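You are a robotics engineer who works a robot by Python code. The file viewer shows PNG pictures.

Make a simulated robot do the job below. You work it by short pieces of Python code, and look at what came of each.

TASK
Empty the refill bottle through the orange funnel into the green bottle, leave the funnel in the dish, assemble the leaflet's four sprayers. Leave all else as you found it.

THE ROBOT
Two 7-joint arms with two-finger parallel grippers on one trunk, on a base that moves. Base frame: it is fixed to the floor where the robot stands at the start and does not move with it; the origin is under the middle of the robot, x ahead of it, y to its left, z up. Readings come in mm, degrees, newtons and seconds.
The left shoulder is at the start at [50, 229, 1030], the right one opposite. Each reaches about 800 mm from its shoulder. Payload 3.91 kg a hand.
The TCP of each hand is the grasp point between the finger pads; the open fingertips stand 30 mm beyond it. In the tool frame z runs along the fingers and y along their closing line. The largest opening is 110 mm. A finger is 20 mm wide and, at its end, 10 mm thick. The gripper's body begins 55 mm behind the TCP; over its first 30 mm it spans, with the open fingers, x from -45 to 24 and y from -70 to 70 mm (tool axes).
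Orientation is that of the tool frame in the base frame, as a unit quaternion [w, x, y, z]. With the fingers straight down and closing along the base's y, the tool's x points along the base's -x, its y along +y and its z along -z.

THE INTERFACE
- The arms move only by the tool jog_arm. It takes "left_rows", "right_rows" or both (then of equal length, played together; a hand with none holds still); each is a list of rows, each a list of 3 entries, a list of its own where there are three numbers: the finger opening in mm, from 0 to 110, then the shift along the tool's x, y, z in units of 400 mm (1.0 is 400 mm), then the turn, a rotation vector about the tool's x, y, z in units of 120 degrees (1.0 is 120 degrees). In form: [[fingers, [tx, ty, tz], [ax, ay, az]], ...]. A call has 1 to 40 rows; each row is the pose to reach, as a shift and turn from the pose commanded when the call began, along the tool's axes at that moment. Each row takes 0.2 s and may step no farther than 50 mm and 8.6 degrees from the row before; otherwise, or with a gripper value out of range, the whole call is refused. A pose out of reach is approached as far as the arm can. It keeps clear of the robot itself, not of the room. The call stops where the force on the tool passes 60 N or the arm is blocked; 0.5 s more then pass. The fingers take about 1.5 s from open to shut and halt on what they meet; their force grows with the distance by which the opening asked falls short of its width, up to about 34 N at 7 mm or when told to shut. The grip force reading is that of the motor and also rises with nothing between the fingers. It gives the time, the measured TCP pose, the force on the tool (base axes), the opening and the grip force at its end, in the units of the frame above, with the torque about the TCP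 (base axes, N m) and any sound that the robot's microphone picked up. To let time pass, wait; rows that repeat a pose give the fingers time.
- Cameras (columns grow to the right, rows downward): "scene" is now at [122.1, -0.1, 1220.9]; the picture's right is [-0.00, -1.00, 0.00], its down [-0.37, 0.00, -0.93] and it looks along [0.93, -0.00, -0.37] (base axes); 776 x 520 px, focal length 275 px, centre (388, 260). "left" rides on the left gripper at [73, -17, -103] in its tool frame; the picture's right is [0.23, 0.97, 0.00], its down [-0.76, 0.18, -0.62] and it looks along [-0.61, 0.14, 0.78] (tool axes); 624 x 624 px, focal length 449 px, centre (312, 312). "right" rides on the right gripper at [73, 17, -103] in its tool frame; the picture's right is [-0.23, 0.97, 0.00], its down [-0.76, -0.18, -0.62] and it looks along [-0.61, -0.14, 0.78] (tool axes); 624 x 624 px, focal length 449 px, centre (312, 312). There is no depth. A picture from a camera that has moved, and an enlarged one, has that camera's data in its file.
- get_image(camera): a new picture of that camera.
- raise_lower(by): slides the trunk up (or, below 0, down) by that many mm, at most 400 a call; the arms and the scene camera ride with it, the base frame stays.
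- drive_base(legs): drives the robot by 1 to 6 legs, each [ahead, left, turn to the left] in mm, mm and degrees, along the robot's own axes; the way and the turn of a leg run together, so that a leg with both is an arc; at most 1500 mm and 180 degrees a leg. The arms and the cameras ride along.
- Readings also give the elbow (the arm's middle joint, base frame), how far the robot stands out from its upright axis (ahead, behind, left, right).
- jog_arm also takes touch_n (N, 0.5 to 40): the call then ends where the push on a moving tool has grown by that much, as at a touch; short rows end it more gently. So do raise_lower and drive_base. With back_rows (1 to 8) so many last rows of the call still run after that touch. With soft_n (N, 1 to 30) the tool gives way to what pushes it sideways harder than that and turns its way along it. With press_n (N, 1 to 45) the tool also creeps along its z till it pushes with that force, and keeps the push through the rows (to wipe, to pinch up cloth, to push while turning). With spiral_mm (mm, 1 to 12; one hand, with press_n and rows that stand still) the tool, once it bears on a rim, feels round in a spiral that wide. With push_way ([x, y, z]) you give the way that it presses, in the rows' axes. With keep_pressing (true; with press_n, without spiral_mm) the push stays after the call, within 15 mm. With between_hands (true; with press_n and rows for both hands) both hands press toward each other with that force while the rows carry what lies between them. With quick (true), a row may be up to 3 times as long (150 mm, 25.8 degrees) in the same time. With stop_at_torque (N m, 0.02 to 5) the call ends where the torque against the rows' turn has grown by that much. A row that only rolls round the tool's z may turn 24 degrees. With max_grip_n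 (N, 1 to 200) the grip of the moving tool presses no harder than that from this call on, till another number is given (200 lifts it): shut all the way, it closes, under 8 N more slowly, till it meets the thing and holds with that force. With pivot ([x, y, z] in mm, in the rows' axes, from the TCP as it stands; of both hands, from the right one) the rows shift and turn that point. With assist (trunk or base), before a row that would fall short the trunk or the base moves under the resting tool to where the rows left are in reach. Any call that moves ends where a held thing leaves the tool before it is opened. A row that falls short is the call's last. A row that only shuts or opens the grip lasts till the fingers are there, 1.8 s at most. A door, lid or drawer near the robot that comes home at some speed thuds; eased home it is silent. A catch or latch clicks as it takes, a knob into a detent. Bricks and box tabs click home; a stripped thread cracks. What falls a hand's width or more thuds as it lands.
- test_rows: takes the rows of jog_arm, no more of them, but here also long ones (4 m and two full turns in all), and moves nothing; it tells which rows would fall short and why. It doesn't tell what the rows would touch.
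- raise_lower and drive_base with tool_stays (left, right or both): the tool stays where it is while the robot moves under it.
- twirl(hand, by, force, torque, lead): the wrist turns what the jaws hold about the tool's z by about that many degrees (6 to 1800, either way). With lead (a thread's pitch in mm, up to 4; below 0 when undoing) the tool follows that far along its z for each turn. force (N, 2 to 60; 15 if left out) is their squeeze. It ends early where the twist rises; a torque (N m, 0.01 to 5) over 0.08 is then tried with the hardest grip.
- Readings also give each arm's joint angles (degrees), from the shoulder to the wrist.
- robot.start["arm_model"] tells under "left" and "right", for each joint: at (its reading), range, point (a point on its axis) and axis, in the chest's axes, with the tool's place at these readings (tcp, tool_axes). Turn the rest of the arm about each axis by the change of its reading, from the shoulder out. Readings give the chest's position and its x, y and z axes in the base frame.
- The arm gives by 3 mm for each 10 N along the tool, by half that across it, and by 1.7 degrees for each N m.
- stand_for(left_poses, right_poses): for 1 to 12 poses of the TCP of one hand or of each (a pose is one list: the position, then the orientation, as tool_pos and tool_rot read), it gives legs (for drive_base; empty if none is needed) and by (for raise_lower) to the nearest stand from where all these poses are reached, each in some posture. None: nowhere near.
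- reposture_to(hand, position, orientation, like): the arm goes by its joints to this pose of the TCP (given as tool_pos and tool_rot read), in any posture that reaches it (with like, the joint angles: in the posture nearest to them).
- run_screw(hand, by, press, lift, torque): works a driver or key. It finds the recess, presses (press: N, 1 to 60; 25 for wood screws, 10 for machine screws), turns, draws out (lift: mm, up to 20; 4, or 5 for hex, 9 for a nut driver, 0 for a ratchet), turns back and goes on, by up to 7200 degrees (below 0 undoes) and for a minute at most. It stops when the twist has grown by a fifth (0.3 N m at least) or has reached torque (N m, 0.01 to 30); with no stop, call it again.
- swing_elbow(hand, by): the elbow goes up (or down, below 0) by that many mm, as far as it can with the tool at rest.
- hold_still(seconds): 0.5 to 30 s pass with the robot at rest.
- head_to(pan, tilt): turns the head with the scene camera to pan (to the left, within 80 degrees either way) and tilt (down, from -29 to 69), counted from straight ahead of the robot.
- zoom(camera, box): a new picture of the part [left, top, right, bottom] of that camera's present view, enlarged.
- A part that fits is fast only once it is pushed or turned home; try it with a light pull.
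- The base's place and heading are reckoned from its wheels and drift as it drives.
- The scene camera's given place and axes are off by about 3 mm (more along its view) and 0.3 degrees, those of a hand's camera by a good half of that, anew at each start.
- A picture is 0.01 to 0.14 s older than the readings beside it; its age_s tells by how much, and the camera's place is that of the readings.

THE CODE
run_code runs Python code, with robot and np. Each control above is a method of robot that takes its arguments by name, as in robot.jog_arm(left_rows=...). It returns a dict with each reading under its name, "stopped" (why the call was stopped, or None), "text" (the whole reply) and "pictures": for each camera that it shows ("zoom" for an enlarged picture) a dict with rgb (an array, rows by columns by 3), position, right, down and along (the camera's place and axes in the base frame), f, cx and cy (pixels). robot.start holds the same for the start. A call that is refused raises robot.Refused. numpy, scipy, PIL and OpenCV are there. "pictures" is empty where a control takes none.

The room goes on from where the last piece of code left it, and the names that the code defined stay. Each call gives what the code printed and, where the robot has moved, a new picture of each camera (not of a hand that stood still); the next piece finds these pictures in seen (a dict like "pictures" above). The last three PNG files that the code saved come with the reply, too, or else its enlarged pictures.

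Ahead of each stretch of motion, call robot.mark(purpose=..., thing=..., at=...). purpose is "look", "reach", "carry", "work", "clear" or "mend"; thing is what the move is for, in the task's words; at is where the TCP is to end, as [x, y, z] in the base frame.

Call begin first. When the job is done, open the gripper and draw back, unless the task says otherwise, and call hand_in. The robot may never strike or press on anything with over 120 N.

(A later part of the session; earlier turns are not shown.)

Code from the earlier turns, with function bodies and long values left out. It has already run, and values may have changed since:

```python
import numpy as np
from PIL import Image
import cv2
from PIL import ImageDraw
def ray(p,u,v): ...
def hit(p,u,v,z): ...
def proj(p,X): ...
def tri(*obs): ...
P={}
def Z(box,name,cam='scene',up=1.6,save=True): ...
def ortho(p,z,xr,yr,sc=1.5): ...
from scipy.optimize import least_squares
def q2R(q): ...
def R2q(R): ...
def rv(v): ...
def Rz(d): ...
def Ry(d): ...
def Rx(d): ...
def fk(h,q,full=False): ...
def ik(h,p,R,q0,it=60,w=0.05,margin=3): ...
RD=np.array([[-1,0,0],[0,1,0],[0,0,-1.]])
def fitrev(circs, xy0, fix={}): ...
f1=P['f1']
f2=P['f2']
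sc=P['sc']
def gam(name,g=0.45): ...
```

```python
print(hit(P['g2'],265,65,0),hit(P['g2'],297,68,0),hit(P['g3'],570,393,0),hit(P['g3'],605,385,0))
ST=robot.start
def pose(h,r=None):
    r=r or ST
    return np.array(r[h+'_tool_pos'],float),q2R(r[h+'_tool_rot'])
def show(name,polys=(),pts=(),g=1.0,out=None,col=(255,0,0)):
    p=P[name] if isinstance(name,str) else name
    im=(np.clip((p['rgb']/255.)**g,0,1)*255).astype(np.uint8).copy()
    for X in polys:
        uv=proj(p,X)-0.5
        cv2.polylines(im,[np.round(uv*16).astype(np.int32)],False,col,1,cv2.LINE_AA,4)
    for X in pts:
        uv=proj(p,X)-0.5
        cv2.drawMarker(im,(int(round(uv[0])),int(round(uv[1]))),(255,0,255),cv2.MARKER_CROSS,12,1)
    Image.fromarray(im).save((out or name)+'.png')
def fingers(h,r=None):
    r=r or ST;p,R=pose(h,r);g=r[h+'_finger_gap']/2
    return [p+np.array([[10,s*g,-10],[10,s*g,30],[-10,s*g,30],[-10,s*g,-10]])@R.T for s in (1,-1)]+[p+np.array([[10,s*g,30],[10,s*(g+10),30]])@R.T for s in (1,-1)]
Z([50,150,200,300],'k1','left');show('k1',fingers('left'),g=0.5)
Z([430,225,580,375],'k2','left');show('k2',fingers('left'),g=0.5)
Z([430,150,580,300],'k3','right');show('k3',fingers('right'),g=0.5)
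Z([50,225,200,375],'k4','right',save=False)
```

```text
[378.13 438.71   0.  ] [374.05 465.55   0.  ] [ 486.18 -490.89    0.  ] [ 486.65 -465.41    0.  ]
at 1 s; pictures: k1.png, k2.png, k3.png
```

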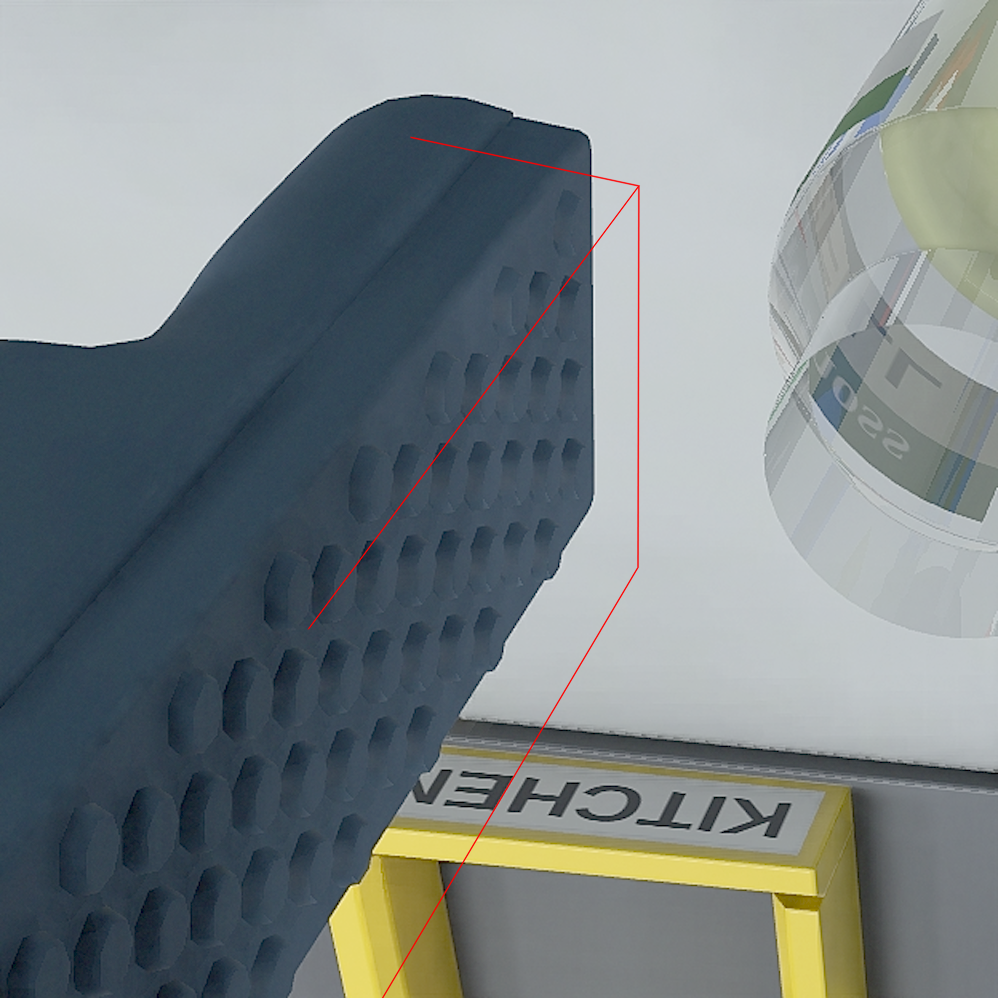

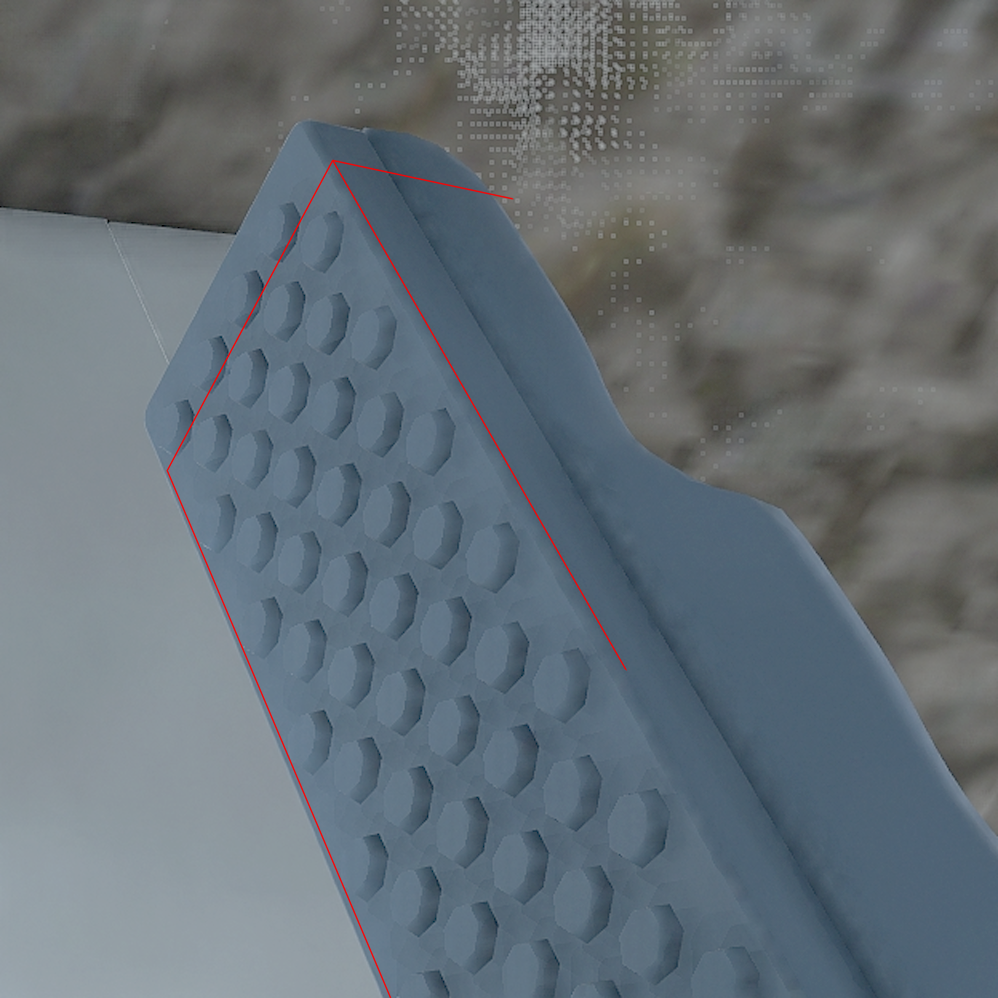

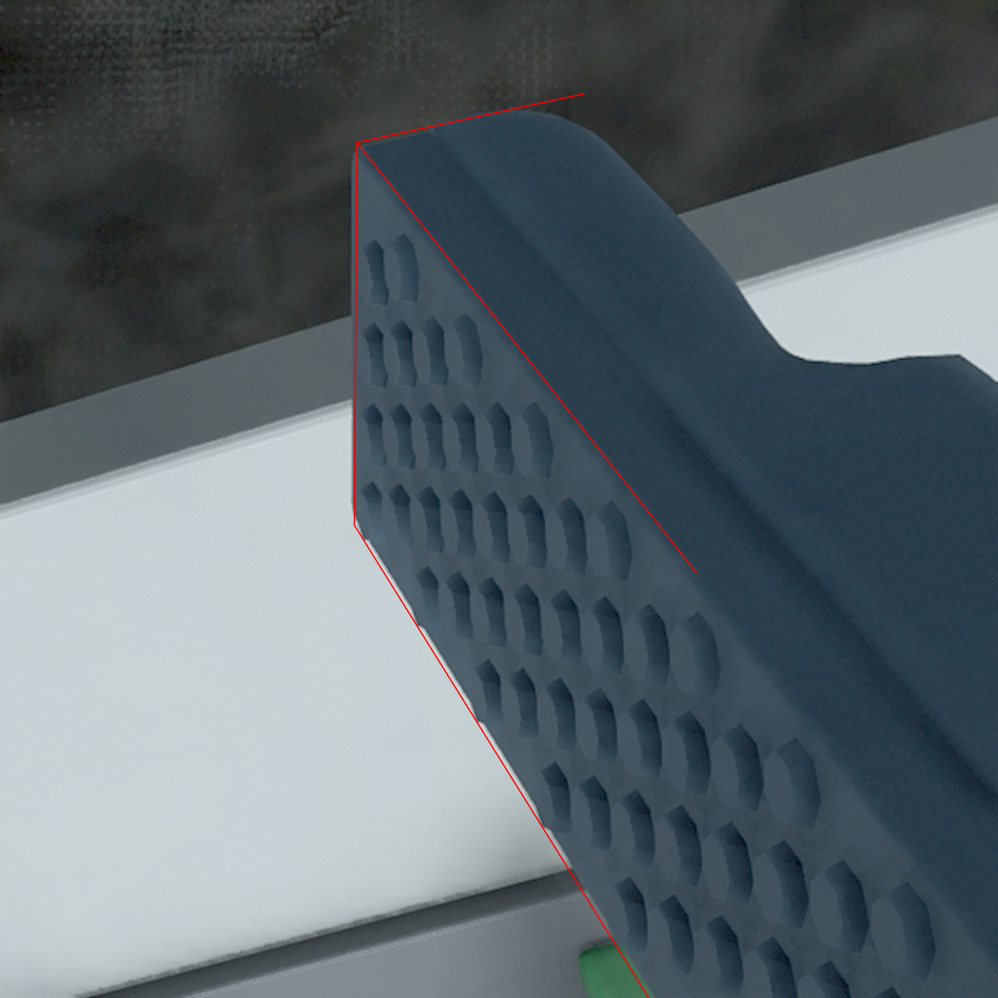

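```python
TH=5.94
RT=Rz(TH)
def T(u,v,z): return RT@np.array([u,v,z],float)
def UV(X): return RT.T@np.asarray(X,float)
def toolR(az,pitch,roll=0):
    # tool z points at azimuth az (table frame), pitch below horizontal (90 = down); roll 0: camera beneath/behind, 180: on top
    return RT@Rz(az)@Ry(-(90-pitch))@RD@Rz(roll)
def reach(h,p,R,st,q0,n=1):
    u0,v0,zc,hd=st;Rc=Rz(TH+hd);c=T(u0,v0,zc)
    q,e,ea=ik(h,Rc.T@(p-c),Rc.T@R,q0)
    _,_,pts,_=fk(h,q,True)
    print(h,UV(p),'err %.0f %.0f'%(e,ea),'q',q.round(0),'elbow',UV(Rc@pts[3]+c).round(0),'wrist',UV(Rc@pts[5]+c).round(0))
    return q
stA=(130,0,1100,0)
q=np.array(ST['left_joint angles'])
q=reach('left',T(500,420,1000),toolR(-25,60,90),stA,q)
q=reach('left',T(745,356,843),toolR(-25,12,180),stA,q)
q=reach('left',T(700,200,1050),toolR(-50,0,90),stA,q)
q=reach('left',T(620,-78,972),toolR(-80,-12,0),stA,q)
q=reach('left',T(520,250,1050),toolR(-60,0,90),stA,q)
q=reach('left',T(457,239,860),toolR(-45,6,180),stA,q)
q=reach('left',T(700,-48,1060),toolR(-60,6,180),stA,q)
q=reach('left',T(700,-48,1030),toolR(-60,6,180+70),stA,q)
q=reach('left',T(680,-60,1070),toolR(-60,6,180+135),stA,q)
print()
q=np.array(ST['left_joint angles'])
q=reach('left',T(500,420,1000),toolR(-25,60,-90),stA,q)
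q=reach('left',T(745,356,843),toolR(-25,12,180),stA,q)
q=reach('left',T(700,200,1050),toolR(-50,0,-90),stA,q)
q=reach('left',T(620,-78,972),toolR(-80,-12,0),stA,q)
q=reach('left',T(520,250,1050),toolR(-60,0,-90),stA,q)
q=reach('left',T(457,239,860),toolR(-45,6,180),stA,q)
q=reach('left',T(700,-48,1060),toolR(-60,6,180),stA,q)
q=reach('left',T(700,-48,1030),toolR(-60,6,180+70),stA,q)
q=reach('left',T(680,-60,1070),toolR(-60,6,180+135),stA,q)
```

```text
left [ 500.  420. 1000.] err 0 0 q [-13.  69.  42. 121.  88. -94. -95.] elbow [171. 523. 999.] wrist [ 414.  460. 1165.]
left [745. 356. 843.] err 0 0 q [  45.   62.  -67.   79.   25.   12. -134.] elbow [302. 493. 991.] wrist [577. 435. 882.]
left [ 700.  200. 1050.] err 0 0 q [ 90.  66. -98. 101.  29.  16. -32.] elbow [ 326.  503. 1096.] wrist [ 578.  346. 1050.]
left [620. -78. 972.] err 0 0 q [ 72.  28. -95.  91.  42.  30.  31.] elbow [ 447.  359. 1009.] wrist [588. 105. 933.]
left [ 520.  250. 1050.] err 0 0 q [ 73.  98. -85. 126.  12.  33. -21.] elbow [ 158.  539. 1109.] wrist [ 425.  415. 1050.]
left [457. 239. 860.] err 0 22 q [  78.   92. -134.  129.   61.   35. -169.] elbow [ 180.  539. 1086.] wrist [324. 373. 880.]
left [ 700.  -48. 1060.] err 0 0 q [ 122.   17. -139.   95.  111.   30. -169.] elbow [ 443.  306. 1246.] wrist [ 606.  116. 1080.]
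left [ 700.  -48. 1030.] err 185 55 q [ 137.   -3. -144.   98.  109.   50. -169.] elbow [ 403.  204. 1315.] wrist [ 559.   29. 1127.]
left [ 680.  -60. 1070.] err 279 92 q [ 167.  -20. -144.  109.  105.   56. -169.] elbow [ 260.  112. 1376.] wrist [ 459.  -21. 1193.]

left [ 500.  420. 1000.] err 0 0 q [-13.  68.  42. 121.  87. -94.  85.] elbow [172. 522. 997.] wrist [ 414.  460. 1165.]
left [745. 356. 843.] err 0 0 q [ 18.  34.  -2.  79.  90. -35. 122.] elbow [279. 401. 861.] wrist [577. 435. 882.]
left [ 700.  200. 1050.] err 0 0 q [ 31.  34.  -7. 101.  91. -48.  51.] elbow [331. 398. 887.] wrist [ 578.  346. 1050.]
left [620. -78. 972.] err 0 0 q [ 27.   4. -27.  91. 102. -49. -70.] elbow [338. 240. 833.] wrist [588. 105. 933.]
left [ 520.  250. 1050.] err 0 0 q [ -5.  44.  25. 126. 118. -57.  45.] elbow [178. 450. 882.] wrist [ 425.  415. 1050.]
left [457. 239. 860.] err 0 0 q [-38.  24.  21. 129. 108. -46. 104.] elbow [ 23. 364. 868.] wrist [323. 373. 880.]
left [ 700.  -48. 1060.] err 0 0 q [ 44.   3. -23.  95.  58. -55. 156.] elbow [407. 236. 888.] wrist [ 606.  116. 1080.]
left [ 700.  -48. 1030.] err 0 0 q [ 48.  15. -39.  95.  66. -39.  92.] elbow [414. 299. 908.] wrist [ 606.  116. 1050.]
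left [ 680.  -60. 1070.] err 0 0 q [ 60.  23. -52. 100.  62. -33.  47.] elbow [439. 334. 964.] wrist [ 586.  104. 1090.]
at 1 s; pictures: none, as the robot has not moved
```

```python
LOG=[]
def upd(r,quiet=False):
    global ST
    ST=r;LOG.append({k:v for k,v in r.items() if k!='pictures'})
    if not quiet: brief(r)
    return r
def brief(r,hs=('left','right')):
    known=('time_s','left_','right_','trunk','robot x','stands','chest','head')
    ex=[l for l in r['text'].split('\n') if not l.startswith(known)]
    print('t',r['time_s'],'stopped',r['stopped'],ex,'chest',r['chest position'])
    for h in hs:
        print(' ',h,'uvz',UV(r[h+'_tool_pos']).round(1),'F',UV(r[h+'_contact_force']).round(1),'M',UV(r[h+'_torque']).round(2),'gap',r[h+'_finger_gap'],'grip',r[h+'_grip_force'],'q',np.round(r[h+'_joint angles']).astype(int).tolist(),'elb',UV(r[h+'_elbow']).round(0))
robot.mark(purpose='look',thing='parts on the bench',at=[351,347,1089])
upd(robot.head_to(pan=0,tilt=34))
S2=robot.get_image(camera='scene')['pictures']['scene']
print({a:(b if a!='rgb' else b.shape) for a,b in S2.items()})
def ZA(X,half,name,cam='scene',up=1.6,save=True):
    p=robot.get_image(camera=cam)['pictures'][cam]
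    u,v=proj(p,X);d=(np.asarray(X)-p['position'])@p['along'];hp=half*p['f']/d
    H,W=p['rgb'].shape[:2];hu=hp*W/H
    hu=min(hu,W/2);hp=min(hp,H/2)
    u=np.clip(u,hu,W-hu);v=np.clip(v,hp,H-hp)
    return Z([u-hu,v-hp,u+hu,v+hp],name,cam,up,save)
ZA([421,134,940],28,'nb');ZA([466,8,940],28,'nr');ZA([630,-28,945],35,'ng');ZA([875,258,940],45,'ny',save=False)
```

```text
t 2.7 stopped None [] chest [0.8, -0.3, 1030.3]
  left uvz [ 385.2  308.4 1088.7] F [ 0.5 -0.3  0.1] M [-0.   -0.02  0.04] gap 109.7 grip 0.0 q [-6, 126, 30, 104, 130, -99, 29] elb [ 139.  465. 1214.]
  right uvz [ 249.7 -372.8 1004.4] F [-0.8 -0.  -0.4] M [-0.01 -0.01  0.  ] gap 110.0 grip 0.0 q [13, 112, 12, 126, -58, 96, -142] elb [ -10. -517. 1152.]
{'position': array([ 117.9,   -0.1, 1201.8]), 'right': array([-0., -1.,  0.]), 'down': array([-0.56,  0.  , -0.83]), 'along': array([ 0.83, -0.  , -0.56]), 'f': 275.1, 'cx': 388.0, 'cy': 260.0, 'age_s': 0.032, 'rgb': (520, 776, 3)}
at 3 s; pictures: scene, nb.png, nr.png, ng.png
```

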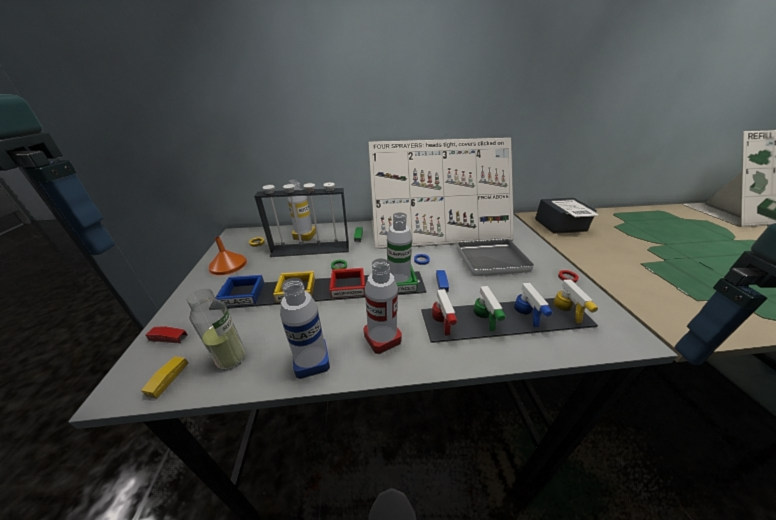

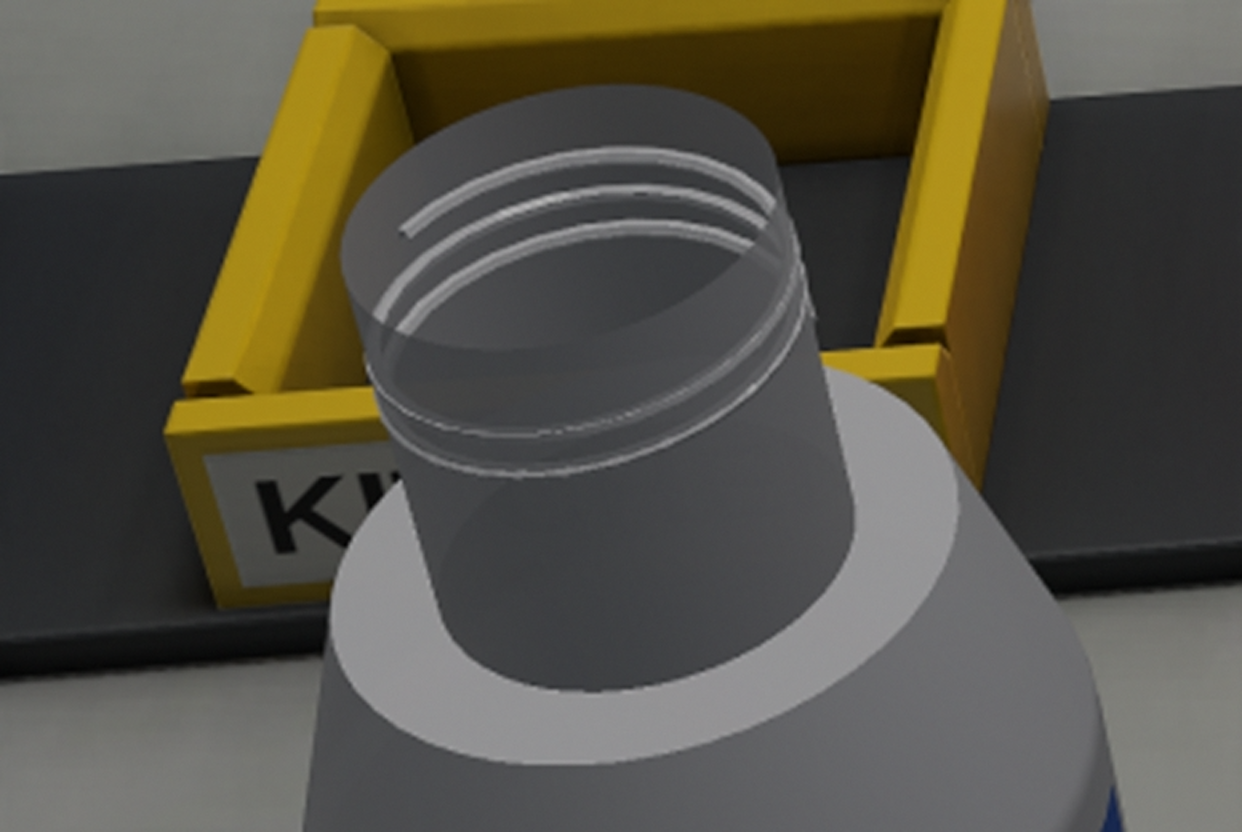

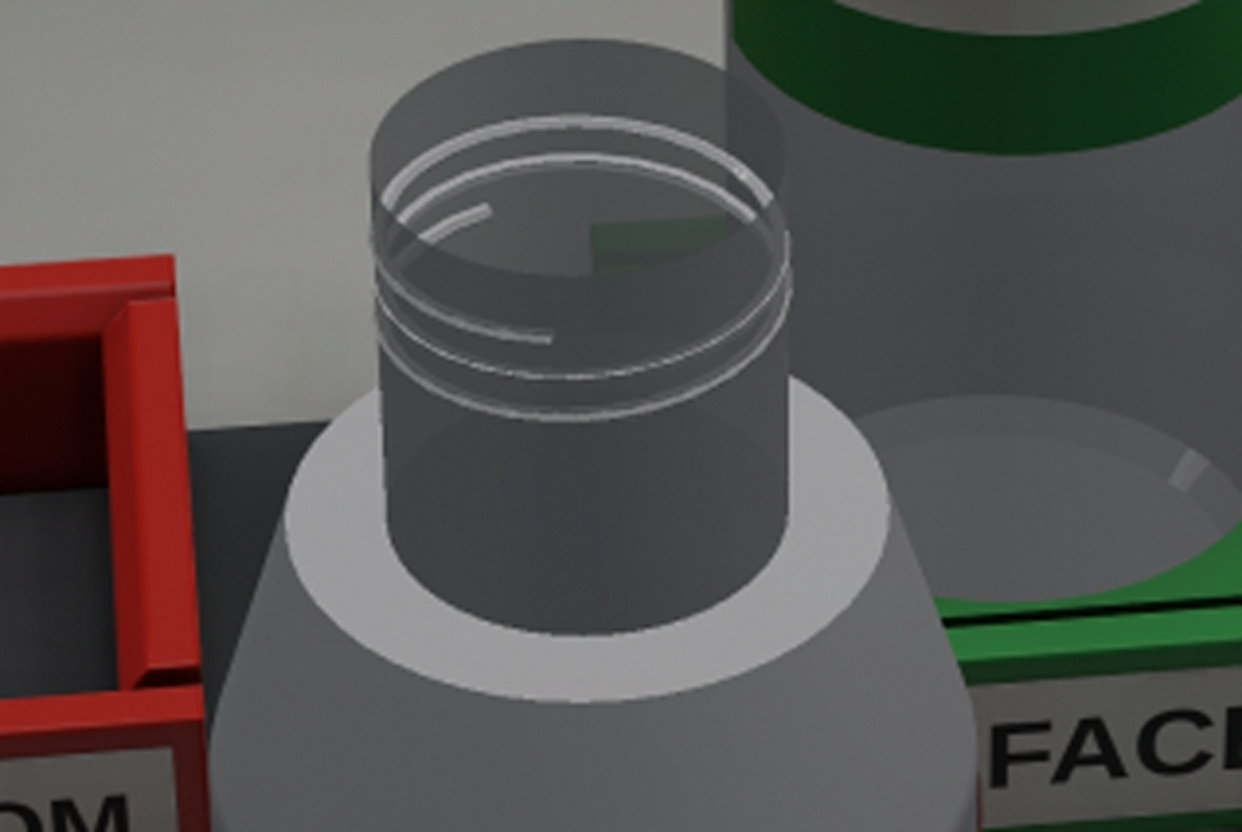

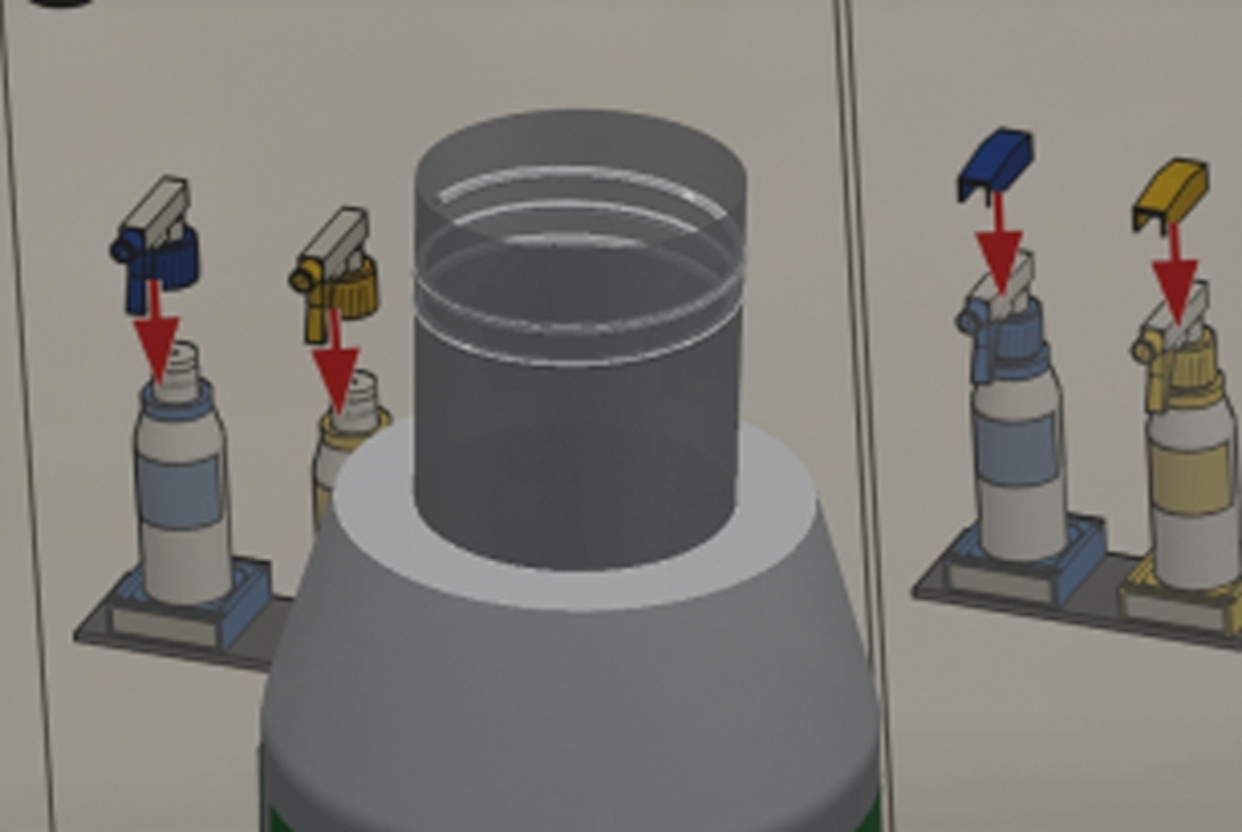

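```python
EP=0
for n,p in P.items():
    pos=p['position'];p['ep']=0
    p['cam']='left' if pos[1]>100 else 'right' if pos[1]<-100 else 'scene'
CORR={c:np.zeros(6) for c in ('scene','left','right')}
EPC={0:np.zeros(3)}
def cal(p,corr=None,epc=None):
    corr=corr or CORR;epc=epc or EPC
    if 'cam' not in p: return p
    B=np.array([p['right'],p['down'],p['along']],float).T
    U,_,Vt=np.linalg.svd(B);B=U@Vt
    c=corr[p['cam']];pos=p['position']+B@c[:3];B=B@rv(np.radians(c[3:]))
    e=epc[p['ep']];Re=Rz(e[2]);pos=Re@pos+[e[0],e[1],0];B=Re@B
    return dict(position=pos,right=B[:,0],down=B[:,1],along=B[:,2],f=p['f'],cx=p['cx'],cy=p['cy'])
def ray(p,u,v):
    p=cal(p);d=p['along']+p['right']*(u-p['cx'])/p['f']+p['down']*(v-p['cy'])/p['f']
    return np.array(p['position'],float), d/np.linalg.norm(d)
def proj(p,X):
    p=cal(p);X=np.asarray(X,float)-p['position'];w=X@p['along']
    return np.stack([p['cx']+p['f']*(X@p['right'])/w,p['cy']+p['f']*(X@p['down'])/w],-1)
def Z(box,name,cam='scene',up=1.6,save=True):
    r=robot.zoom(camera=cam,box=[int(round(b)) for b in box])
    p=dict(r['pictures']['zoom']);p['cam']=cam;p['ep']=EP
    if up!=1:
        h,w=p['rgb'].shape[:2]
        p['rgb']=cv2.resize(p['rgb'],None,fx=up,fy=up,interpolation=cv2.INTER_CUBIC)
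        p['f']*=up;p['cx']*=up;p['cy']*=up
    P[name]=p
    if save: Image.fromarray(p['rgb']).save(name+'.png')
    return p
def IMG(cam):
    p=dict(robot.get_image(camera=cam)['pictures'][cam]);p['cam']=cam;p['ep']=EP;return p
def ZA(X,half,name,cam='scene',up=1.6,save=True):
    p=IMG(cam)
    u,v=proj(p,X);c=cal(p);d=(np.asarray(X)-c['position'])@c['along'];hp=half*p['f']/d
    H,W=p['rgb'].shape[:2];hu=hp*W/H
    hu=min(hu,W/2);hp=min(hp,H/2)
    u=np.clip(u,hu,W-hu);v=np.clip(v,hp,H-hp)
    return Z([u-hu,v-hp,u+hu,v+hp],name,cam,up,save)
def tiles(items,out,n=3,size=400,g=0.7):
    # items: (picname,X,label): crops magnified, with pixel grid of the picture
    ims=[]
    for nm,X,lab in items:
        p=P[nm];u,v=proj(p,X) if len(X)==3 else X
        u0,v0=int(u)-50,int(v)-50
        im=Image.fromarray((np.clip((p['rgb']/255.)**g,0,1)*255).astype(np.uint8)).crop((u0,v0,u0+100,v0+100)).resize((size,size),Image.BICUBIC)
        d=ImageDraw.Draw(im);d.text((2,2),f'{lab} {nm} o=({u0},{v0})',fill=(255,255,0));ims.append(im)
    W=Image.new('RGB',(size*n,size*((len(ims)+n-1)//n)))
    for i,im in enumerate(ims): W.paste(im,((i%n)*size,(i//n)*size))
    W.save(out+'.png')
Z([560,280,710,380],'t1');gam('t1',0.7)
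Z([130,270,200,340],'t2','right');gam('t2',0.7)
Z([200,195,560,300],'t3');gam('t3',0.7)
```

```text
at 3 s; pictures: t1.png, t2.png, t3.png
```

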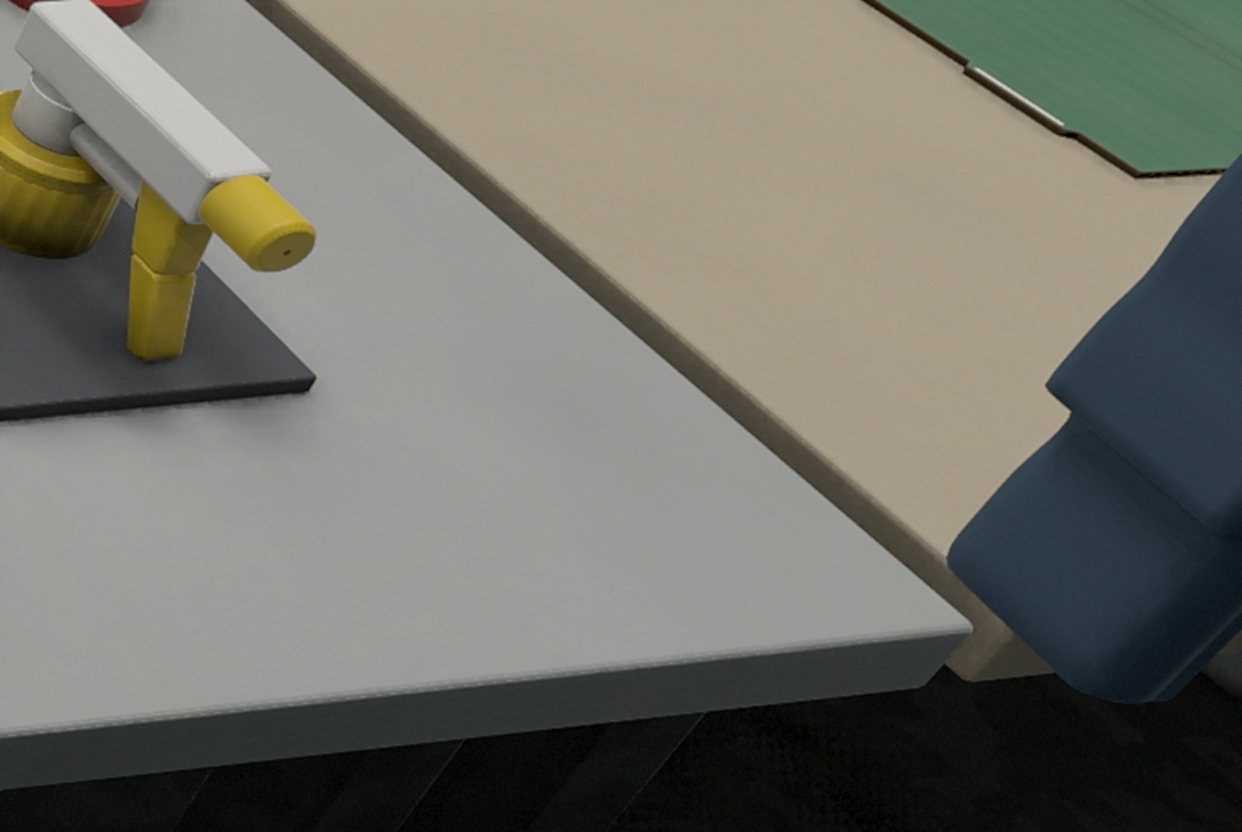

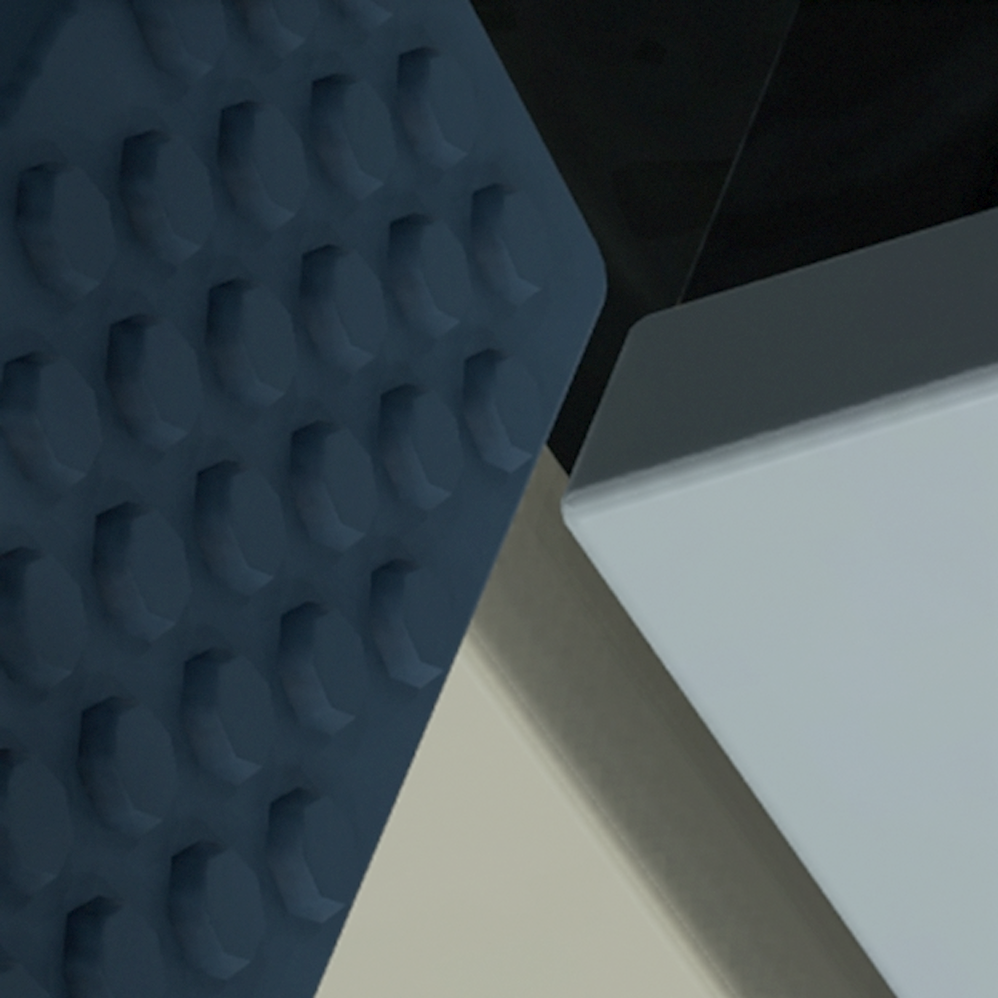

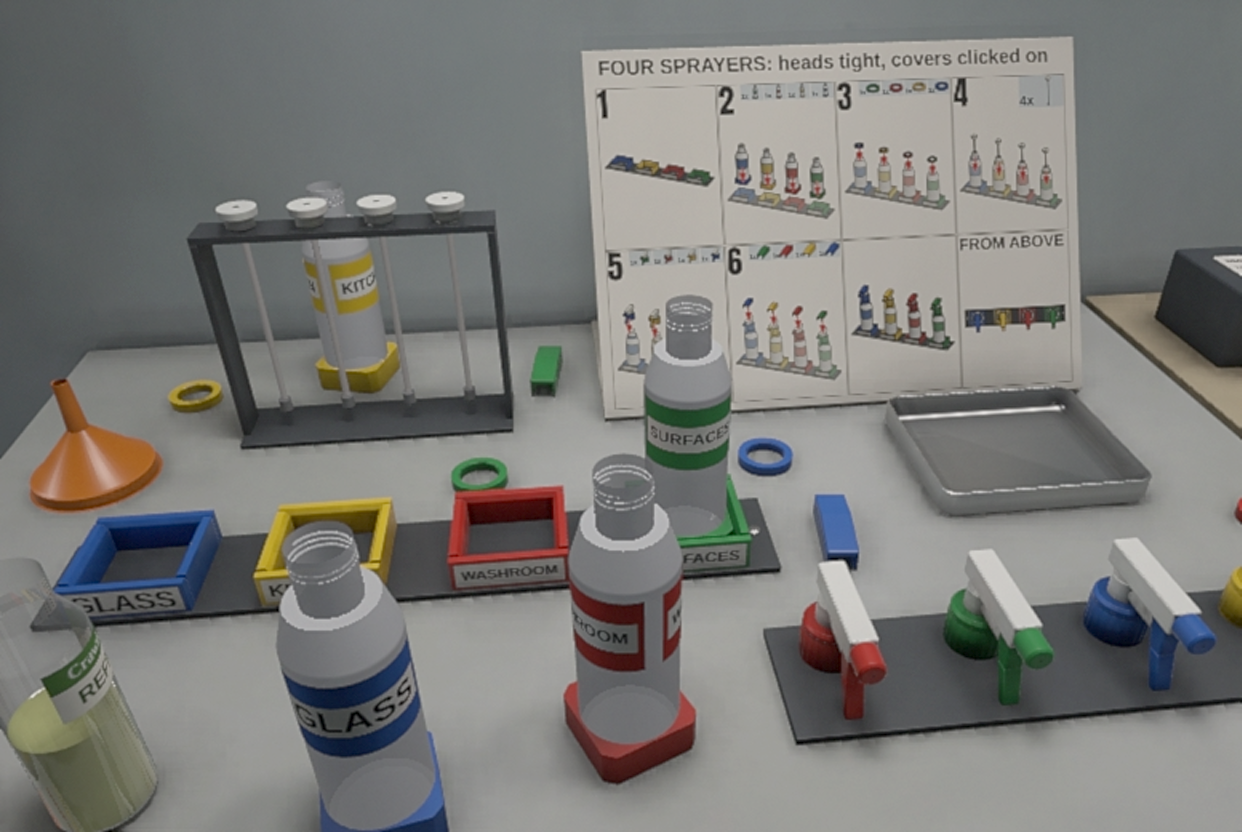

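```python
def survey(tag,boxes):
    for i,b in enumerate(boxes): Z(b,f'{tag}{i}',save=False)
boxes=[[x,y,x+135,y+90] for y in (170,240,310,370) for x in (70,180,290,400,510)]
survey('A',boxes)
robot.mark(purpose='reach',thing='orange funnel',at=[351,347,1169])
upd(robot.raise_lower(by=80))
for c in ('scene','left','right'):
    p=IMG(c);print(c,p['position'],p['along'])
for h in ('left','right'):
    p=IMG(h);tp,R=pose(h);print(h,R.T@(p['position']-tp))
boxes=[[x,y,x+135,y+90] for y in (195,265,335,395) for x in (80,190,300,410,520)]
survey('B',boxes)
Z([200,20,480,300],'l3','left');Z([80,200,380,400],'l4','left');Z([280,240,560,400],'r2','right')
```

```text
t 4.2 stopped None [] chest [0.4, -0.4, 1110.8]
  left uvz [ 385.8  307.4 1166.5] F [-1.  -0.9  0.5] M [0.   0.02 0.01] gap 109.7 grip 0.2 q [-6, 126, 30, 104, 130, -99, 29] elb [ 136.  464. 1295.]
  right uvz [ 250.5 -373.5 1084.3] F [ 0.3 -0.4  0.3] M [-0.02  0.    0.  ] gap 110.0 grip 0.1 q [13, 112, 12, 126, -58, 96, -142] elb [ -12. -516. 1236.]
scene [ 118.    -0.1 1282.1] [ 0.83 -0.   -0.56]
left [ 278.4  328.8 1269.3] [ 0.61  0.14 -0.78]
right [ 214.2 -328.7 1186.4] [ 0.61 -0.14 -0.78]
left [  73.33  -16.75 -102.95]
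right [  73.63   16.75 -102.1 ]
at 4 s; pictures: scene, right, left, l3.png, l4.png, r2.png
```

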